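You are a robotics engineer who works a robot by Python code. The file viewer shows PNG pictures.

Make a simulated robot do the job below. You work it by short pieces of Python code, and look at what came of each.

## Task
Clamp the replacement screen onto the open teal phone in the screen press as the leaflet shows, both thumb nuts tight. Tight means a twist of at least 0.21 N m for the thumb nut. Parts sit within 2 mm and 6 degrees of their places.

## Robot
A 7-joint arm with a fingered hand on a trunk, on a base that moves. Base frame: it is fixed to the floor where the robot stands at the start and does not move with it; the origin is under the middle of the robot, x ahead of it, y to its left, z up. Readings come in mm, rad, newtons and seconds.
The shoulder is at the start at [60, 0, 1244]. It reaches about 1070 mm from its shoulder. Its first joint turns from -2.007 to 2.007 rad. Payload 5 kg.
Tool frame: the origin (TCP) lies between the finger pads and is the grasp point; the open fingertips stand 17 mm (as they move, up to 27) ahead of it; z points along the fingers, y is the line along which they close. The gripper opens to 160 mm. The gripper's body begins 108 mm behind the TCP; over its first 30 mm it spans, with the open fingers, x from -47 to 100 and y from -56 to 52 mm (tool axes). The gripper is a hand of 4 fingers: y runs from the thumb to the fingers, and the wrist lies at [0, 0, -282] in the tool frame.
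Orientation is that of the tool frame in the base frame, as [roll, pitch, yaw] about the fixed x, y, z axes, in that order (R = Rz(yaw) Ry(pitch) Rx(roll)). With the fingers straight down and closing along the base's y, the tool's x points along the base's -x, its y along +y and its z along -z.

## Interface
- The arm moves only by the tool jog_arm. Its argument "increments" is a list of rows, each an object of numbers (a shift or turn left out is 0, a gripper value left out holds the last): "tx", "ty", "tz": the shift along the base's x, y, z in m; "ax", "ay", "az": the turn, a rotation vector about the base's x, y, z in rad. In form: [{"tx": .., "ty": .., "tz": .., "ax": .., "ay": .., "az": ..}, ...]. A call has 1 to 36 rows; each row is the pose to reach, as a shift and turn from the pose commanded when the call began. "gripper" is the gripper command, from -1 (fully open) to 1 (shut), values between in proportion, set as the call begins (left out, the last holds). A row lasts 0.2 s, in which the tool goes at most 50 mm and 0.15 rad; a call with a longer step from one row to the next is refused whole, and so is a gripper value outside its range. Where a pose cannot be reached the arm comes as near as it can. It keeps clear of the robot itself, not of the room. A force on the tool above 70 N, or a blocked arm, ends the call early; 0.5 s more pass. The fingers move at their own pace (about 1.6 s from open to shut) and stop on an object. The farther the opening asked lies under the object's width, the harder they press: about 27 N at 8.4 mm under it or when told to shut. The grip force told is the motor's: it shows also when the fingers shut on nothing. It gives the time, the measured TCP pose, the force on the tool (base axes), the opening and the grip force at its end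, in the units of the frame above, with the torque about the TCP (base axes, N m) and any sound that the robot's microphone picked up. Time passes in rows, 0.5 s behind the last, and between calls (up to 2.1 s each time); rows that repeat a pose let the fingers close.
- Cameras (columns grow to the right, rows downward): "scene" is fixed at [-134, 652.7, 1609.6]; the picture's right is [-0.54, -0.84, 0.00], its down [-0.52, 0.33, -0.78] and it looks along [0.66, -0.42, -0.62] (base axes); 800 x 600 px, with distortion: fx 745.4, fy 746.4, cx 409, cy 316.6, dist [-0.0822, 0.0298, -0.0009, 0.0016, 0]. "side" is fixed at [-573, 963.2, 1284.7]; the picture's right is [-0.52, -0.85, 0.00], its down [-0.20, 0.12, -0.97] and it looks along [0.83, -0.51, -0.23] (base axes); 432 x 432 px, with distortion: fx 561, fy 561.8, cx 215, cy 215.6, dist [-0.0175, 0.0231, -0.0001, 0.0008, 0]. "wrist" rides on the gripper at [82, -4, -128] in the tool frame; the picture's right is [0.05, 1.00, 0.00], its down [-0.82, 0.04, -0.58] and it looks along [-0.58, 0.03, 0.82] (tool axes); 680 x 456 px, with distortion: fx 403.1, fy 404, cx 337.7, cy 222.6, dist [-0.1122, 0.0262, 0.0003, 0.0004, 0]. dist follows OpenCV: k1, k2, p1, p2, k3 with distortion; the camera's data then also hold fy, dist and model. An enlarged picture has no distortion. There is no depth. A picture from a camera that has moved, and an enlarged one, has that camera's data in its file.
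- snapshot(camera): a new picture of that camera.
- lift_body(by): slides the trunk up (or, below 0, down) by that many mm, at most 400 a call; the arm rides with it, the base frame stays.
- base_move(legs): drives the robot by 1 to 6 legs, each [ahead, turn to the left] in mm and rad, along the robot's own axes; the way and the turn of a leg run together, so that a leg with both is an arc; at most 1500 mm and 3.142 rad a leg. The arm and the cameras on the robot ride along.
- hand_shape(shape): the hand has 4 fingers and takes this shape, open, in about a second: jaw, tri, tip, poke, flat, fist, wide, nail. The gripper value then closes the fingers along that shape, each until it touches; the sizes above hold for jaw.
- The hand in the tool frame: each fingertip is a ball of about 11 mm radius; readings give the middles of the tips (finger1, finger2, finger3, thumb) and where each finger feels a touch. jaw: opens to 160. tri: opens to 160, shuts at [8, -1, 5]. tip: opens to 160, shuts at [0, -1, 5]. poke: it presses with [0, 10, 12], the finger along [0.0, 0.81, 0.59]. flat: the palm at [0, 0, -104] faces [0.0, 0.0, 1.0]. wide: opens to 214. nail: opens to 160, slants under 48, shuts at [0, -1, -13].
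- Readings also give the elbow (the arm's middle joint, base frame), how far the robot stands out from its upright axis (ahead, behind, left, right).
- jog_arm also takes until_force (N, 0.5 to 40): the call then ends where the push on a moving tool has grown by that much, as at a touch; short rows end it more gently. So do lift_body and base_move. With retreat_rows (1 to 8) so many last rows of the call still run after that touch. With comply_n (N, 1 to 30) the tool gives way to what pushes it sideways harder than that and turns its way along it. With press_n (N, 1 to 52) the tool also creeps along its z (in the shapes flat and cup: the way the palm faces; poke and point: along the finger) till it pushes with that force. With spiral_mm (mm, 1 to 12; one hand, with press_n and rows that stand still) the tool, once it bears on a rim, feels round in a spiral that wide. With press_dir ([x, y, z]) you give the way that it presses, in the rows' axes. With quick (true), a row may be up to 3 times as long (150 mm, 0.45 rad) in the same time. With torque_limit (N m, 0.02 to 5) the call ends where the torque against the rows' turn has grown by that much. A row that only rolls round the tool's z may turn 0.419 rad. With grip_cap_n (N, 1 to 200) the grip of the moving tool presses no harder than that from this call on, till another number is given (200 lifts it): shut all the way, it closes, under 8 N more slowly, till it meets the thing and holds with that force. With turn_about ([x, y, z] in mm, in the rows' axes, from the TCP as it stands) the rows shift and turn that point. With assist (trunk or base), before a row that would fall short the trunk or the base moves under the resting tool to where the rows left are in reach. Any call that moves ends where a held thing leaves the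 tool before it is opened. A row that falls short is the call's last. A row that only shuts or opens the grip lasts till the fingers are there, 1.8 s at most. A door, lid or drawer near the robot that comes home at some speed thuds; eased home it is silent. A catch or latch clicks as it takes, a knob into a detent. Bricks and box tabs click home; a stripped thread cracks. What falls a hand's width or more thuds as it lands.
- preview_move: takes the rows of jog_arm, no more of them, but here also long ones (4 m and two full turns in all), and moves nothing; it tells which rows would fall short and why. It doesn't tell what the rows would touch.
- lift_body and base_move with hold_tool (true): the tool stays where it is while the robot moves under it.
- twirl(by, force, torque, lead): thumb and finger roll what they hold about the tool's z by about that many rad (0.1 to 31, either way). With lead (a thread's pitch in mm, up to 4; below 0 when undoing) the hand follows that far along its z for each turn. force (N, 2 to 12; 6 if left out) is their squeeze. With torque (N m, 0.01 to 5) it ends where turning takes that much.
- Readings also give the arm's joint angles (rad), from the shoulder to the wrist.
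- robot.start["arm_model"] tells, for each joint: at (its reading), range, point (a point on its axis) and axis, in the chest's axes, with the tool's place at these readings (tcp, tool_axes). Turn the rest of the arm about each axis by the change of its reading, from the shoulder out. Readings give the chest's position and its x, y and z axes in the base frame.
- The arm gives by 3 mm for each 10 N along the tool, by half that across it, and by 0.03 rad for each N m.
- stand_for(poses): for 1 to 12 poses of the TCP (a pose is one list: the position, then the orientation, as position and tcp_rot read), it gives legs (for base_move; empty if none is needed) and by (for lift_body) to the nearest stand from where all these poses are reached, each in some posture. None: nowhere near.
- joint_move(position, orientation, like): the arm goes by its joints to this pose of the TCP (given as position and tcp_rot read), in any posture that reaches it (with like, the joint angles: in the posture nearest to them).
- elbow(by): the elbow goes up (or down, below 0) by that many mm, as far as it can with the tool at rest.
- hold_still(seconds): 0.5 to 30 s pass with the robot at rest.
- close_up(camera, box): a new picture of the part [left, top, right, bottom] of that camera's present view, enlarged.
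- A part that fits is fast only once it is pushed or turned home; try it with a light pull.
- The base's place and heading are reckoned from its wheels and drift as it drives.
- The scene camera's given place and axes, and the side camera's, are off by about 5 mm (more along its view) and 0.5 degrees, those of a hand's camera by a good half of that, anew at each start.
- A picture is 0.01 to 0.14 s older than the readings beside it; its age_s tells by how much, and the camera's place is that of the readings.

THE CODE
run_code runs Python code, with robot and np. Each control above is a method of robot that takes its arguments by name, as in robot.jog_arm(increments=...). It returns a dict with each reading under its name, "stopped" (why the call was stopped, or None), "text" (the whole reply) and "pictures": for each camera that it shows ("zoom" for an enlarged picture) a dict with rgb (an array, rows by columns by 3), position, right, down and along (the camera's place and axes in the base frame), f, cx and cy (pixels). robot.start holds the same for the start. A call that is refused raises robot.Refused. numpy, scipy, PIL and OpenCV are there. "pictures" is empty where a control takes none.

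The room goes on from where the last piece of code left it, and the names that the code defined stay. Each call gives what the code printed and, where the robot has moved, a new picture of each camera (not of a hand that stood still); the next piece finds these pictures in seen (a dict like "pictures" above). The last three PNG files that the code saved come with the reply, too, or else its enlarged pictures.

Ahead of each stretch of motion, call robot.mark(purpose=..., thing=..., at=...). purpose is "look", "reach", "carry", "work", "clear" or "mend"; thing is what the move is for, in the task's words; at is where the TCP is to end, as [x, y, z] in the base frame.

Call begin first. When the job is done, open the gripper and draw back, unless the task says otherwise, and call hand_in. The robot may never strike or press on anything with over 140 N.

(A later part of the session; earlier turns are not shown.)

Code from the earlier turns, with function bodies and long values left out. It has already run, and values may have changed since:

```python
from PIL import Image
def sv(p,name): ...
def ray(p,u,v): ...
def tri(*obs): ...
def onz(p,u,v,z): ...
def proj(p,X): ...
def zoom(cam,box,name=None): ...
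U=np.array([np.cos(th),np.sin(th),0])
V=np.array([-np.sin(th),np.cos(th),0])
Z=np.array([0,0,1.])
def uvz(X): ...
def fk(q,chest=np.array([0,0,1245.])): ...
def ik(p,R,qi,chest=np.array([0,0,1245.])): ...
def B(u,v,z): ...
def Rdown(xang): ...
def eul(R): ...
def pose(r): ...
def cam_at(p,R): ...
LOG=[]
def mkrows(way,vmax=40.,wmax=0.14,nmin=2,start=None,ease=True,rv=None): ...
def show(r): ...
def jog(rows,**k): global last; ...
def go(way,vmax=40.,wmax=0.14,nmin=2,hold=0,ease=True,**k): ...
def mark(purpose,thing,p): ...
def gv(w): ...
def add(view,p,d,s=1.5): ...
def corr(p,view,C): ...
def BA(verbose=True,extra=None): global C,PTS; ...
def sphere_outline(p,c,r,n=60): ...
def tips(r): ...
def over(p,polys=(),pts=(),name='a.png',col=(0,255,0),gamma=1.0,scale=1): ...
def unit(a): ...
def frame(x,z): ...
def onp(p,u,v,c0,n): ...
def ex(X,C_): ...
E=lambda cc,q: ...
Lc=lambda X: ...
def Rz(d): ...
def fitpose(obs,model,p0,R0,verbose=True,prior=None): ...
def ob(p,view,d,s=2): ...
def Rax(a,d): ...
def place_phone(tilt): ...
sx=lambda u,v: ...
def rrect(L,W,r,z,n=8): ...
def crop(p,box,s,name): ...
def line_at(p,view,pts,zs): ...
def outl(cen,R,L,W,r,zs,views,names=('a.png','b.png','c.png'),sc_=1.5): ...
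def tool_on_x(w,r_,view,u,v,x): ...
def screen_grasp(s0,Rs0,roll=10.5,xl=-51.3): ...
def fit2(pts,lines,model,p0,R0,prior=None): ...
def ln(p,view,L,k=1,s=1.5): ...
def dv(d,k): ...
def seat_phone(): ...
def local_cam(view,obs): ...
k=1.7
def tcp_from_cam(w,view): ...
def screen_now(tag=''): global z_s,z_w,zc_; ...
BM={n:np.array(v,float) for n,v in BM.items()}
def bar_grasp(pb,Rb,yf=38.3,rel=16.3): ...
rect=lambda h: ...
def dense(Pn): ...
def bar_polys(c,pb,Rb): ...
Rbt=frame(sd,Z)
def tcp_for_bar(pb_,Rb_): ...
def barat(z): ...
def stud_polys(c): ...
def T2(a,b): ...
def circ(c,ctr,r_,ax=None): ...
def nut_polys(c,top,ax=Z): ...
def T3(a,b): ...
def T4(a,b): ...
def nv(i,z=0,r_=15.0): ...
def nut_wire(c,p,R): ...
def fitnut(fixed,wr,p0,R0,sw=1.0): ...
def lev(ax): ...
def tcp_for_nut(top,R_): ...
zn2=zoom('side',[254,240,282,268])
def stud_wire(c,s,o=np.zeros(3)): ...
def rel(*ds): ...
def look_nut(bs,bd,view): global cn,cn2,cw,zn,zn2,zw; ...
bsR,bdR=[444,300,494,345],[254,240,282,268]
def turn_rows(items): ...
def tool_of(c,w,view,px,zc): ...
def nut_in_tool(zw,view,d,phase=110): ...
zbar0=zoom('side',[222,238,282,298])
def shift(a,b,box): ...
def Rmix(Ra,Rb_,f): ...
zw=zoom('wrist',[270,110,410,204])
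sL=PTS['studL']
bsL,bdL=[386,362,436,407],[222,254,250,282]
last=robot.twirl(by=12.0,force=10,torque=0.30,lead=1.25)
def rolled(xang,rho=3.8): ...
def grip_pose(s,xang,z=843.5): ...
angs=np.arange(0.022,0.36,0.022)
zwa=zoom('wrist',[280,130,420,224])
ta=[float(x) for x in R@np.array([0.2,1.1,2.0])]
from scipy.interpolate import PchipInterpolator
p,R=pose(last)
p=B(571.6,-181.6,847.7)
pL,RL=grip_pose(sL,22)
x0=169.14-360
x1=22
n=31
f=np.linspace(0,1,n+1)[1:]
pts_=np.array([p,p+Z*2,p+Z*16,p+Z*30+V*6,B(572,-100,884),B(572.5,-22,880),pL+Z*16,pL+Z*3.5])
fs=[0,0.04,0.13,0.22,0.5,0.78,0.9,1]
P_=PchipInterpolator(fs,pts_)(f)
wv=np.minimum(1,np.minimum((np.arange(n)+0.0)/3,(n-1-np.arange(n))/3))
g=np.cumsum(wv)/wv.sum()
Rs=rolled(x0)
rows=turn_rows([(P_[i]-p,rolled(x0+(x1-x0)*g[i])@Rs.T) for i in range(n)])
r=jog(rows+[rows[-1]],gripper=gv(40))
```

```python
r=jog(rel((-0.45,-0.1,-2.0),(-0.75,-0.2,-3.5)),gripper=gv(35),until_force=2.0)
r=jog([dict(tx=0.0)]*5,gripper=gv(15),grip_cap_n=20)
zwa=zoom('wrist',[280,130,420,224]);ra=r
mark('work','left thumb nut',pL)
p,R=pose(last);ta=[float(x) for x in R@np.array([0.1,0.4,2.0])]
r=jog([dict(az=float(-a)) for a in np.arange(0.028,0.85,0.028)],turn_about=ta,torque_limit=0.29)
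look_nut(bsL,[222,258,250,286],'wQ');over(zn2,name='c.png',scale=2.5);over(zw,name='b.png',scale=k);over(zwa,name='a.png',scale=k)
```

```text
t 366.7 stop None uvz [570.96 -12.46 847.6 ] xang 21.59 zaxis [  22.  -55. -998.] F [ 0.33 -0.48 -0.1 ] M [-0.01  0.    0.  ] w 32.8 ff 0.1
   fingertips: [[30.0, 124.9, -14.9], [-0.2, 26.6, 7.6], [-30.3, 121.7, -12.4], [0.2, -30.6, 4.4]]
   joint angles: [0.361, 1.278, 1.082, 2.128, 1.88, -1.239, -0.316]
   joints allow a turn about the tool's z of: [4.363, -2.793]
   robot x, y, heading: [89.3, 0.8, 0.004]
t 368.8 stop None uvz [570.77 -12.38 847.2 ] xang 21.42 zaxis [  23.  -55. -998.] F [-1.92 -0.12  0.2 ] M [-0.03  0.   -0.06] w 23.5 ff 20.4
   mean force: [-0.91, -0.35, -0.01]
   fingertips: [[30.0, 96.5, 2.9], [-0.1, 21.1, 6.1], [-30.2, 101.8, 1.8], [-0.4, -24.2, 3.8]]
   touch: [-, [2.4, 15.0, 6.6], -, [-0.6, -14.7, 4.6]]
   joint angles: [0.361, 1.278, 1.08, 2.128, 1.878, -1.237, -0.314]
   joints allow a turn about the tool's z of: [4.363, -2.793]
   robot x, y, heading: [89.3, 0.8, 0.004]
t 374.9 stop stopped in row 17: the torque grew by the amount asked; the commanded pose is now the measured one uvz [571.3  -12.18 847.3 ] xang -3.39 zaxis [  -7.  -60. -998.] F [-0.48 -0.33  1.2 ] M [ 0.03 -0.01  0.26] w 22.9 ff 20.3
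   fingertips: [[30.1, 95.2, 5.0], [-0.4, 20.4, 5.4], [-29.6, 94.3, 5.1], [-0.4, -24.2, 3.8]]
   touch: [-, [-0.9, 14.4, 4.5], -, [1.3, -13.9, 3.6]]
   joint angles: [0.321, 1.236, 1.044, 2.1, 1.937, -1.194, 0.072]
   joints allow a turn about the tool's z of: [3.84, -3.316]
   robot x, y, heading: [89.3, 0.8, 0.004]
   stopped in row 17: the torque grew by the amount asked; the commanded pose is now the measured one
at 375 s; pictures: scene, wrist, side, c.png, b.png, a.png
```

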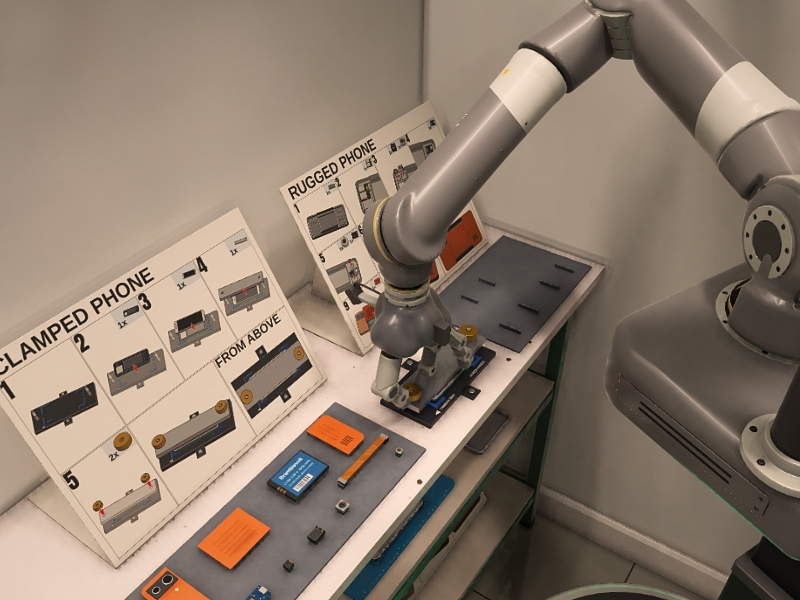

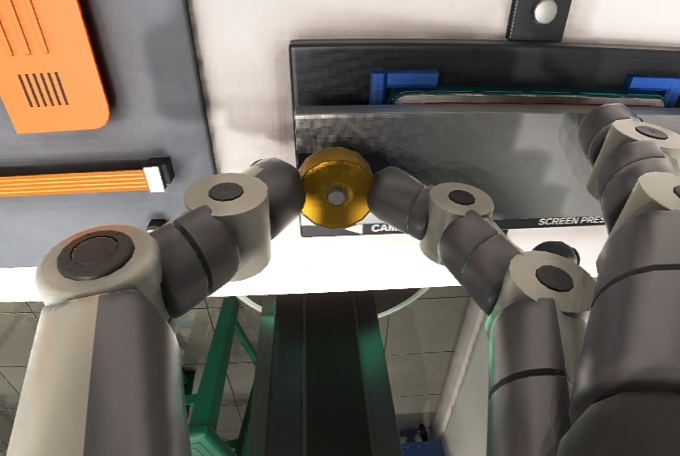

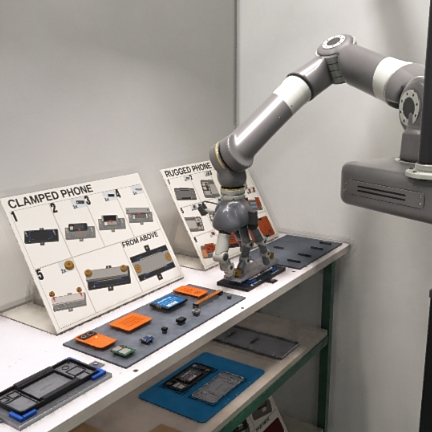

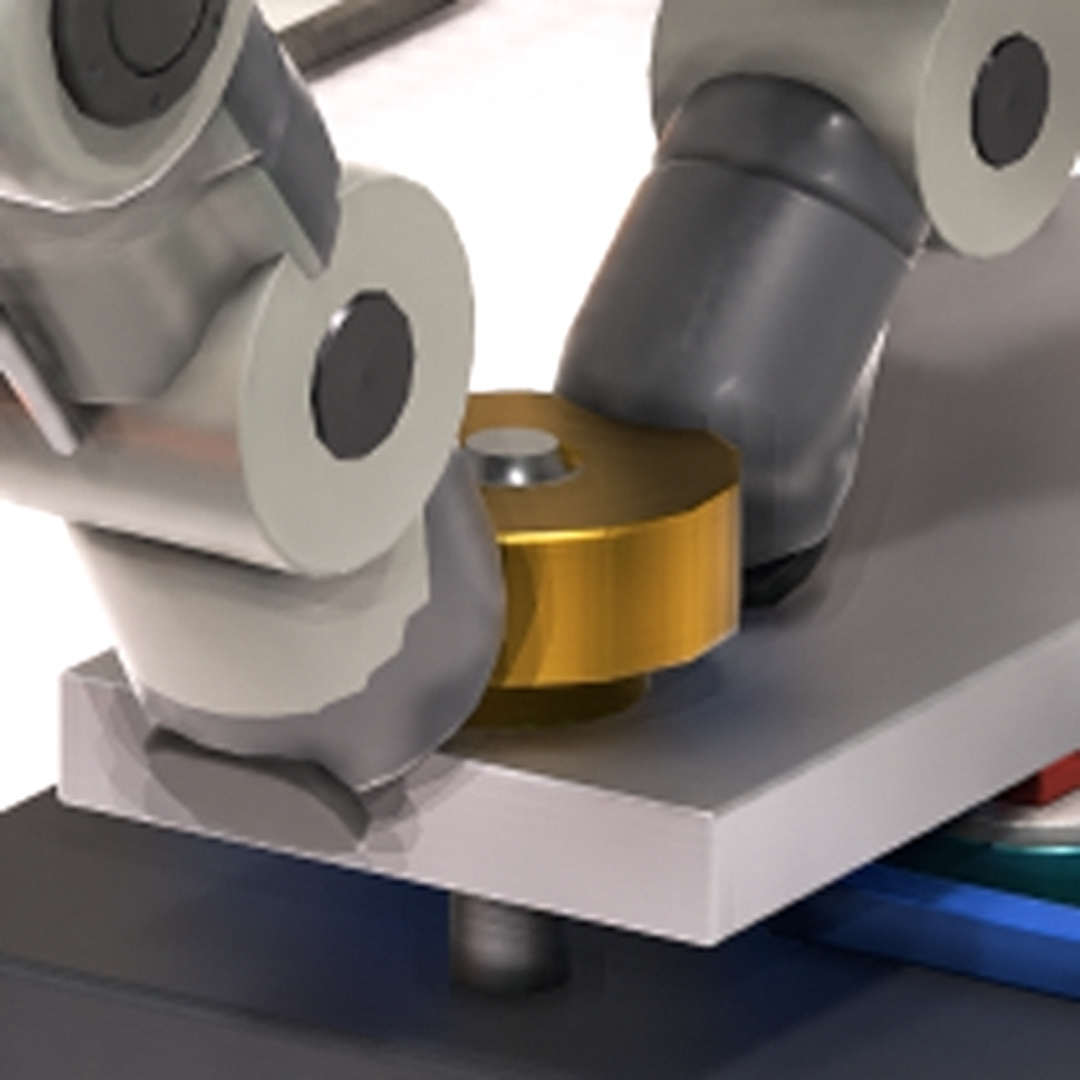

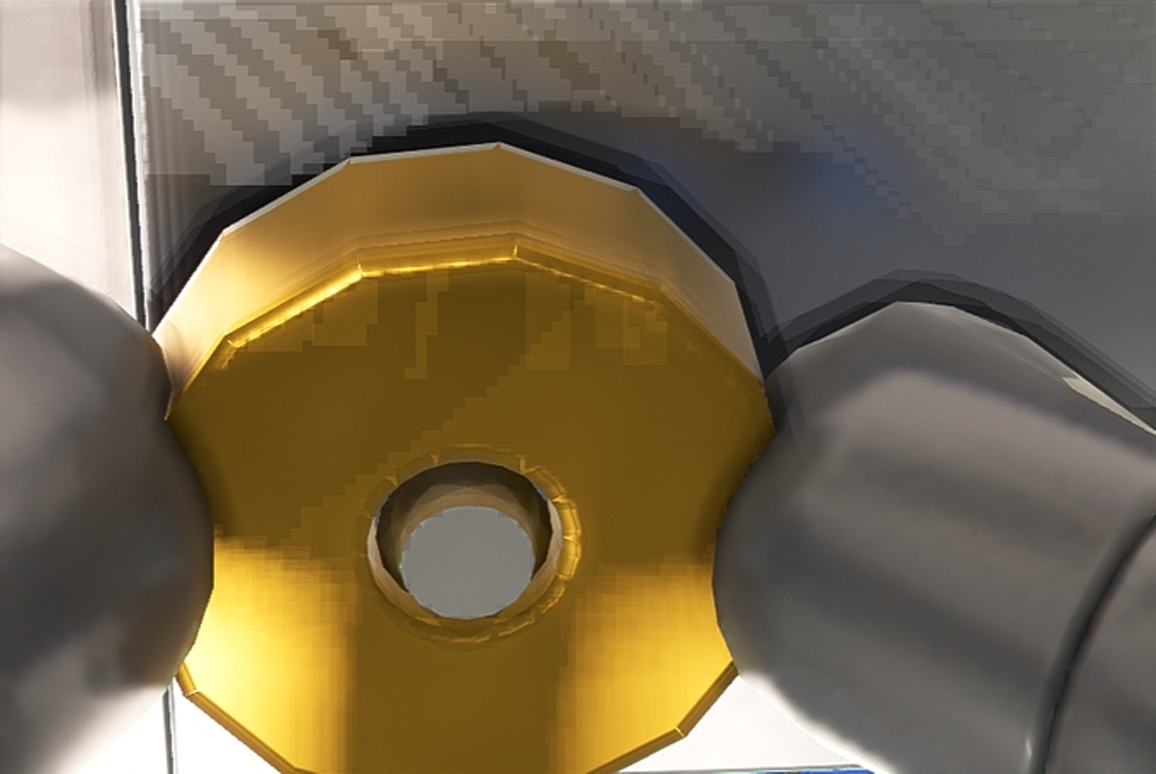

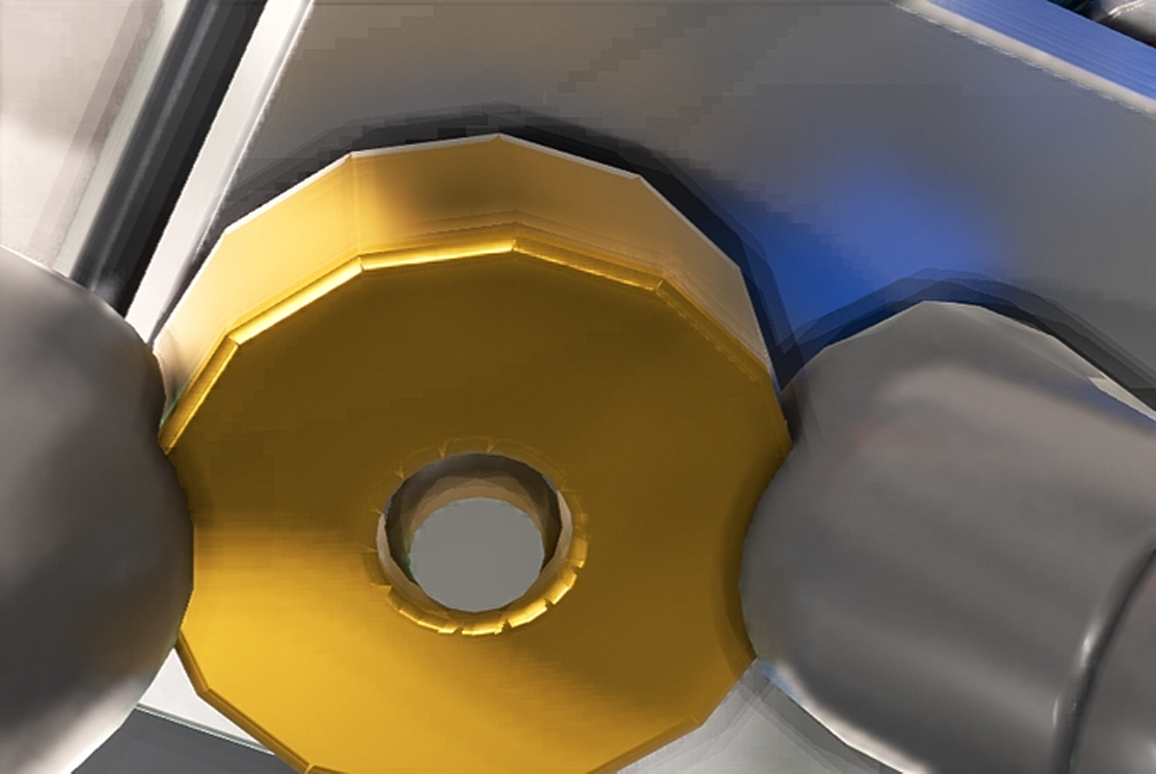

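```python
Ms=[last['moment'][2]]
for i in range(3):
    last=robot.hold_still(seconds=0.5);Ms.append(last['moment'][2])
show(last);print(Ms,np.mean(Ms))
free=[r_['moment'][2] for r_ in LOG[-60:] if r_['finger_force']<1];print('free-hand Mz',np.mean(free).round(3),np.std(free).round(3),len(free))
print([ (r_['time_s'],[l for l in r_['text'].split('\n') if 'sound' in l or 'heard' in l]) for r_ in LOG if 'sound' in r_['text'] or 'heard' in r_['text']])
zw2=zoom('wrist',[280,130,420,224]);over(zw2,name='a.png',scale=k)
```

```text
t 376.4 stop None uvz [571.3  -12.18 847.3 ] xang -3.39 zaxis [  -7.  -60. -998.] F [-1.24  0.89 -0.1 ] M [ 0.04 -0.02  0.27] w 22.9 ff 19.4
   mean force: [-0.2, -0.2, 0.03]
   fingertips: [[30.1, 95.2, 5.0], [-0.4, 20.4, 5.4], [-29.6, 94.3, 5.1], [-0.4, -24.2, 3.8]]
   touch: [-, [-1.5, 13.7, 5.4], -, [0.9, -14.0, 3.9]]
   joint angles: [0.321, 1.236, 1.044, 2.1, 1.937, -1.194, 0.072]
   robot x, y, heading: [89.3, 0.8, 0.004]
[0.26, 0.27, 0.23, 0.27] 0.2575
free-hand Mz 0.007 0.024 32
[]
at 376 s; pictures: scene, wrist, side, a.png
```

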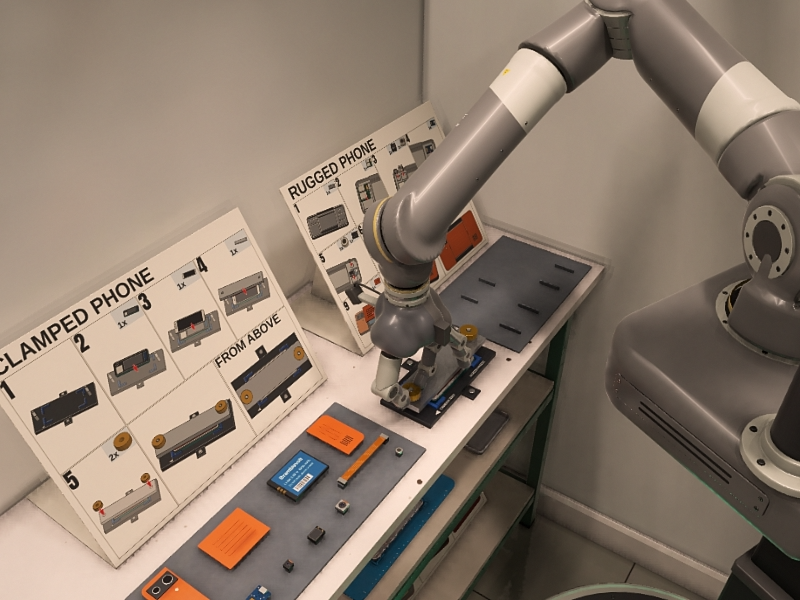

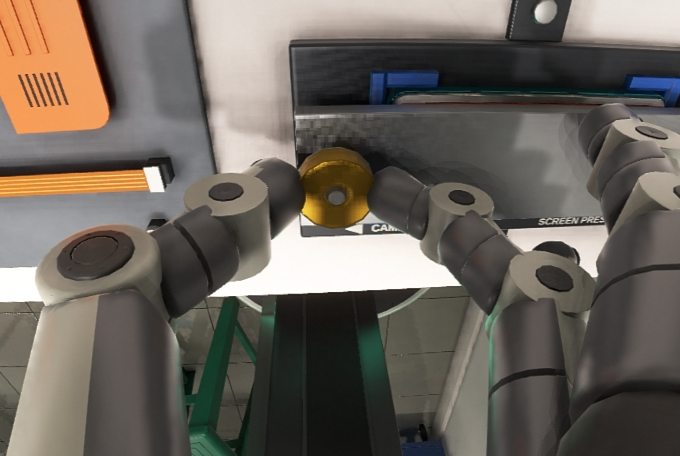

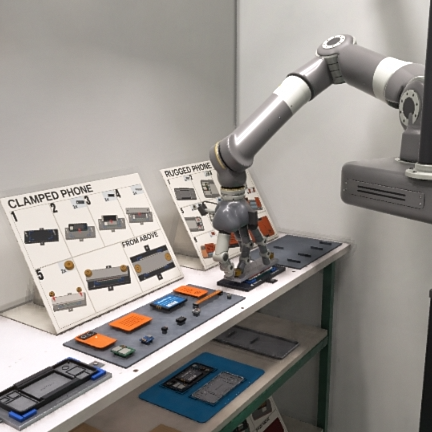

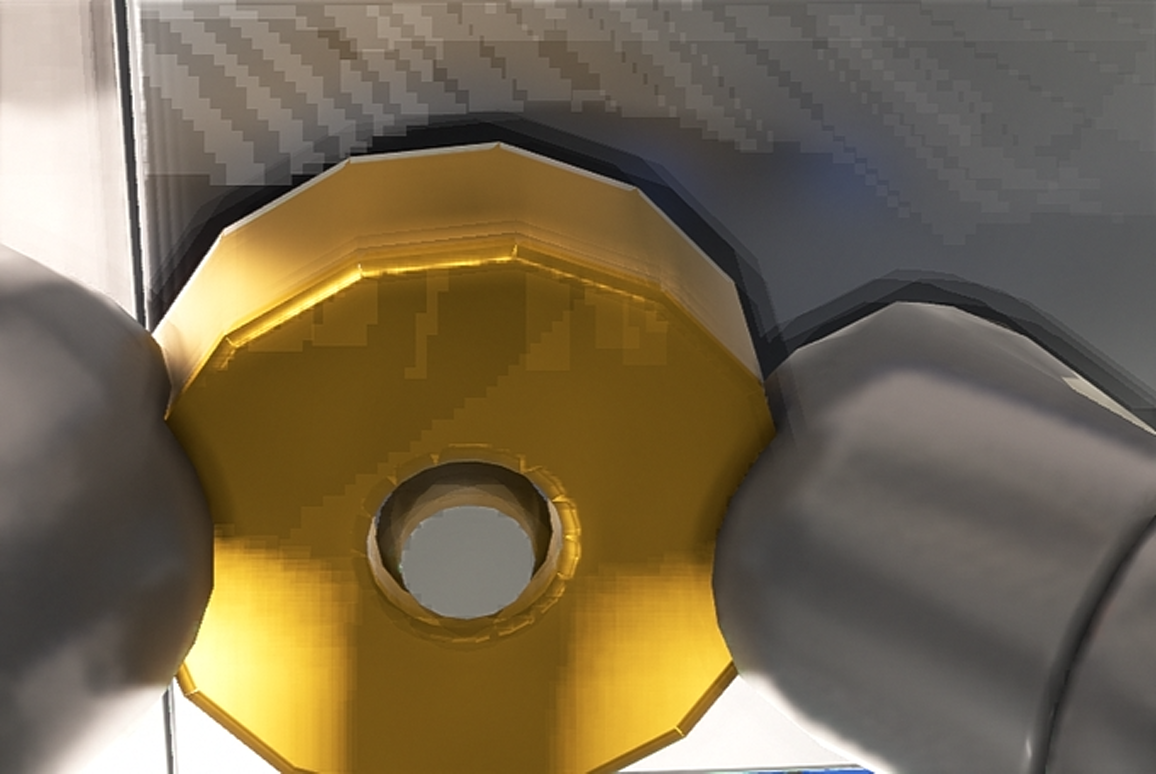

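```python
p,R=pose(last)
pe=B(535,-30,985)
mark('clear','left thumb nut',pe)
rows=[dict(tx=0.0)]*2+mkrows([(p+Z*25,R),(p+Z*70-U*6,R),(pe,Rdown(-3))],28,0.1,2)
r=jog(rows,gripper=-1.0,grip_cap_n=200)
zs=zoom('scene',[375,310,505,430]);zd=zoom('side',[216,238,286,308])
over(zs,name='a.png',scale=k);over(zd,name='b.png',scale=2.5)
zl=zoom('scene',[200,315,330,435]);over(zl,name='c.png',scale=1.3)
```

```text
t 380.3 stop None uvz [533.82 -29.82 984.2 ] xang -3.50 zaxis [   -0.    -2. -1000.] F [0.02 0.54 0.3 ] M [-0.01  0.   -0.01] w 160.3 ff 0.1
   fingertips: [[30.0, 125.2, -14.9], [0.9, 89.9, 5.4], [-30.2, 125.5, -15.0], [0.2, -93.4, 3.5]]
   joint angles: [0.6, 0.991, 1.351, 2.278, 2.26, -1.243, -0.07]
   joints allow a turn about the tool's z of: [3.84, -3.665]
   robot x, y, heading: [89.3, 0.8, 0.004]
at 380 s; pictures: scene, wrist, side, a.png, b.png, c.png
```

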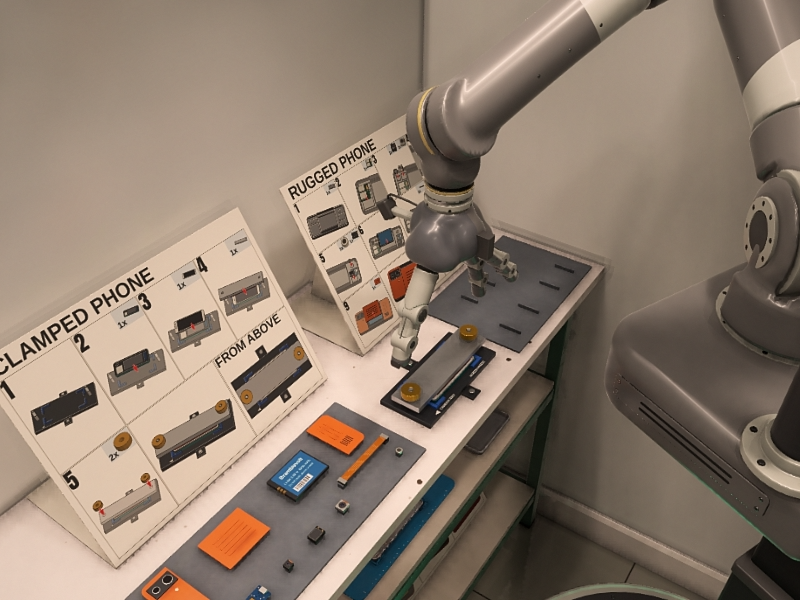

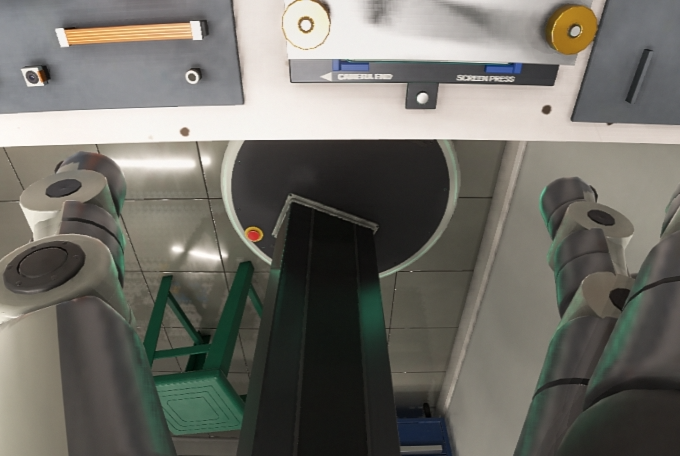

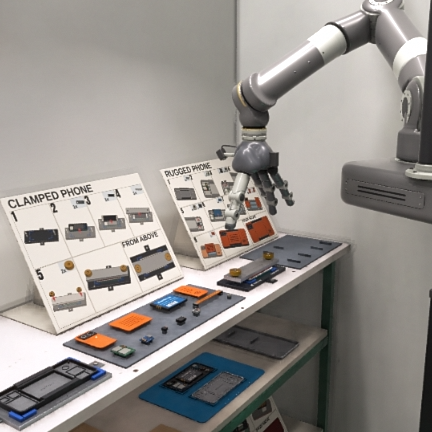

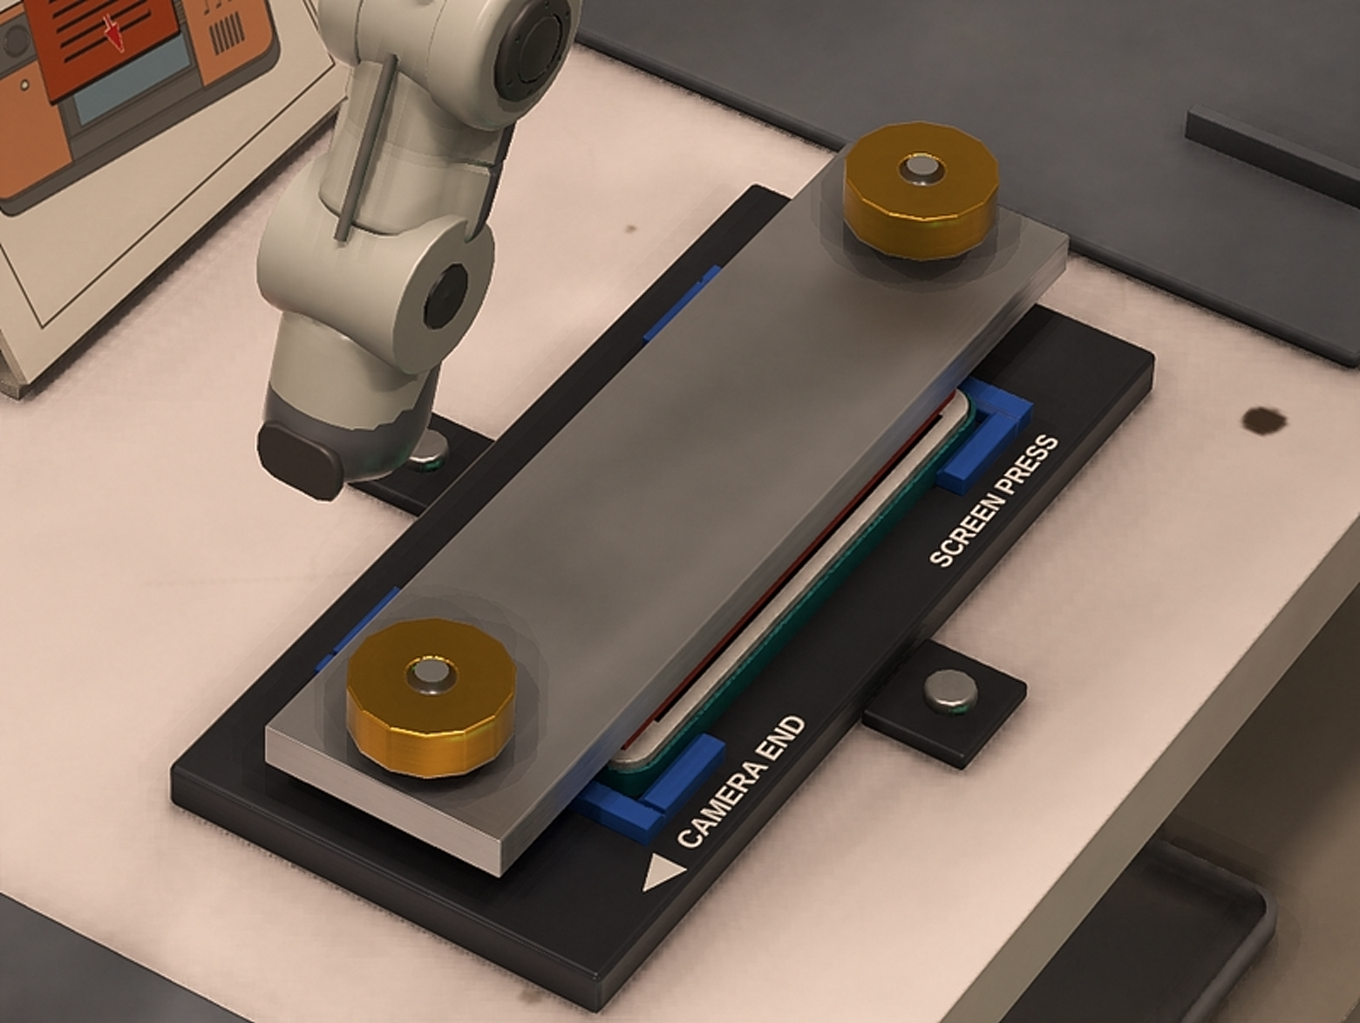

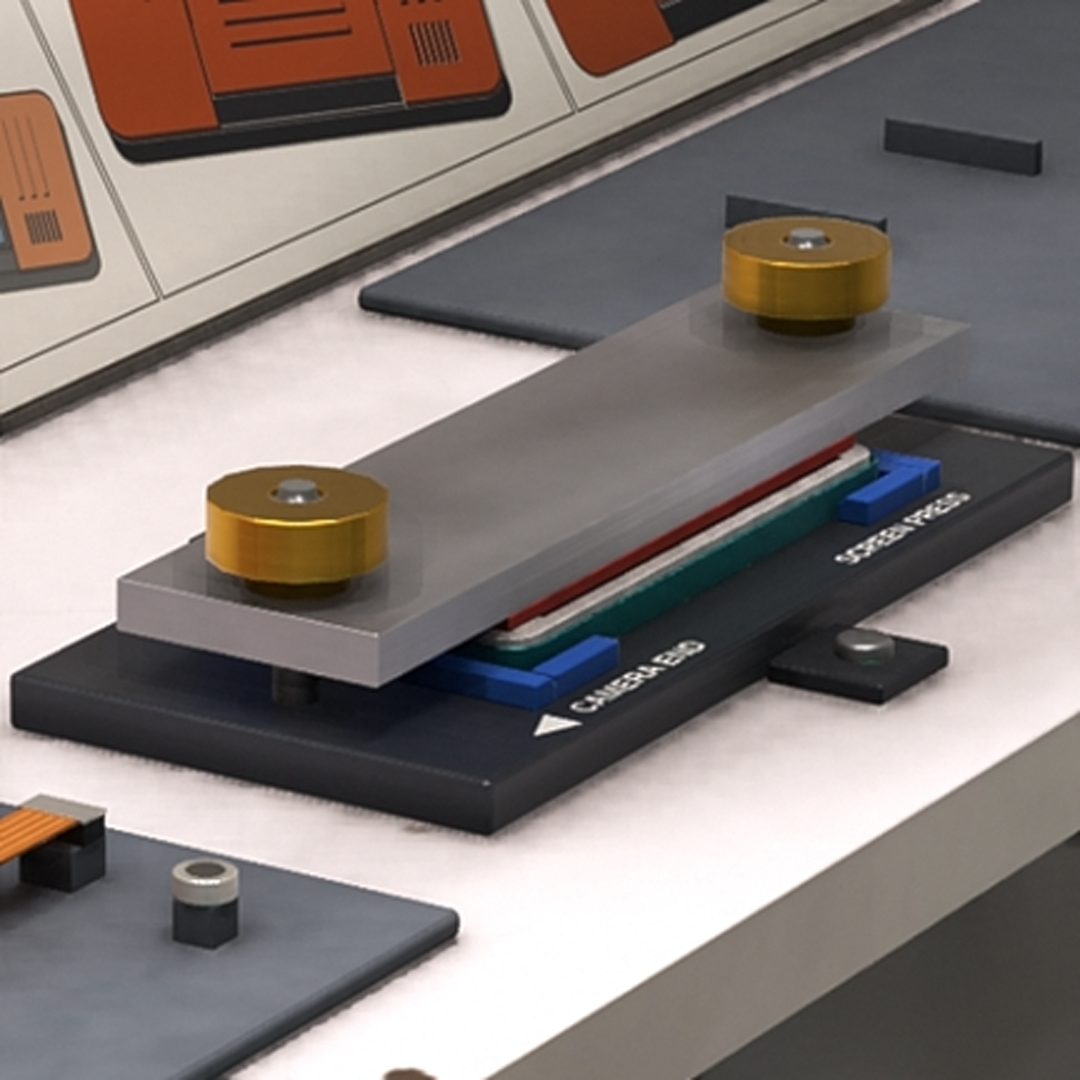

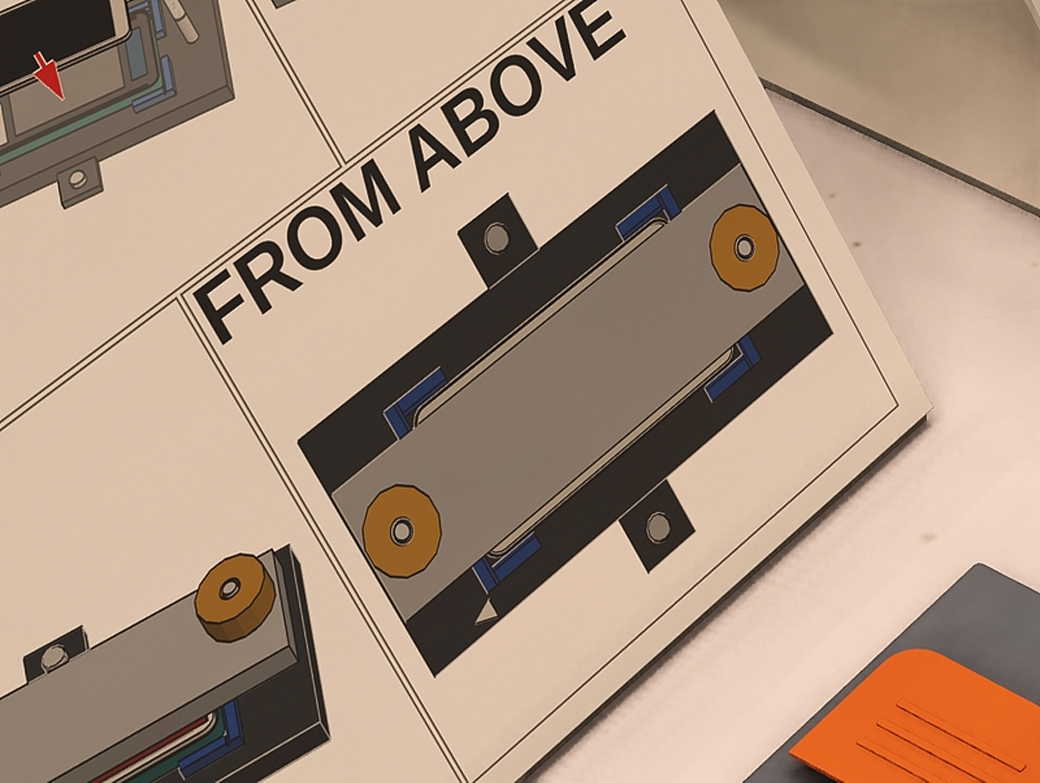

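```python
pts=ob(zs,'scene',dv({'bar4':(266,729),'bar3':(499,841),'bar2':(1068,234)},k),1.5)+ob(zd,'side',dv({'bar4':(118,578),'bar3':(378,633),'bar2':(970,323)},2.5),1.5)
pf,Rf=fit2(pts,[],BM,barat(830),Rbt)
print('bar',uvz(pf),'vs mid',uvz(pf-barat(830)),np.round([uvz(c*1000) for c in Rf.T]))
zb=zoom('side',[222,238,282,298])
for nm,bx in(('phone R',(345,200,375,228)),('phone L',(175,290,215,315)),('plate',(165,350,215,400))): print(nm,shift(zbar0,zb,bx))
a=robot.start['pictures']['scene']['rgb'] if 'pictures' in robot.start else robot.start['scene']['rgb']
Image.fromarray(np.hstack([a[90:600,0:620],seen['scene']['rgb'][90:600,0:620]])).save('a.png')
```

```text
res [-0.3 -0.3  1.1  0.1  0.3  0.1 -1.   0.3 -0.2 -0.1 -0.3 -0.1]
bar [572.42 -97.68 830.25] vs mid [ 0.49 -0.75  0.25] [[    9.  1000.     2.]
 [-1000.     9.    12.]
 [   12.    -2.  1000.]]
phone R (0.979, array([0.73, 1.03], dtype=float32))
phone L (0.972, array([0.45, 0.77], dtype=float32))
plate (0.994, array([0.72, 0.14], dtype=float32))
at 380 s; pictures: a.png
```

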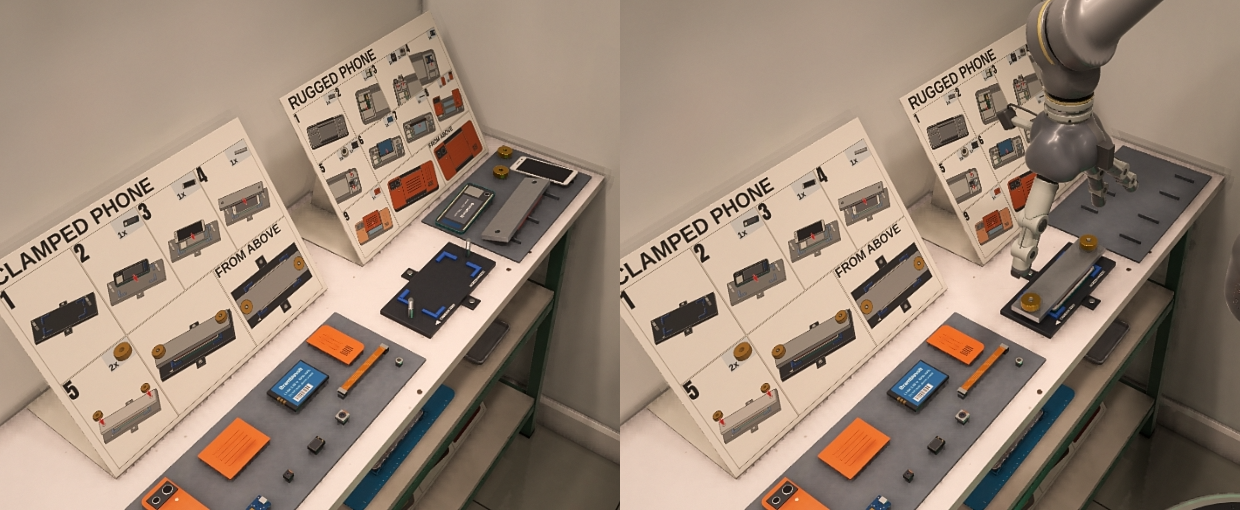

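Request:
hand_in()

```text
Handed in.
```

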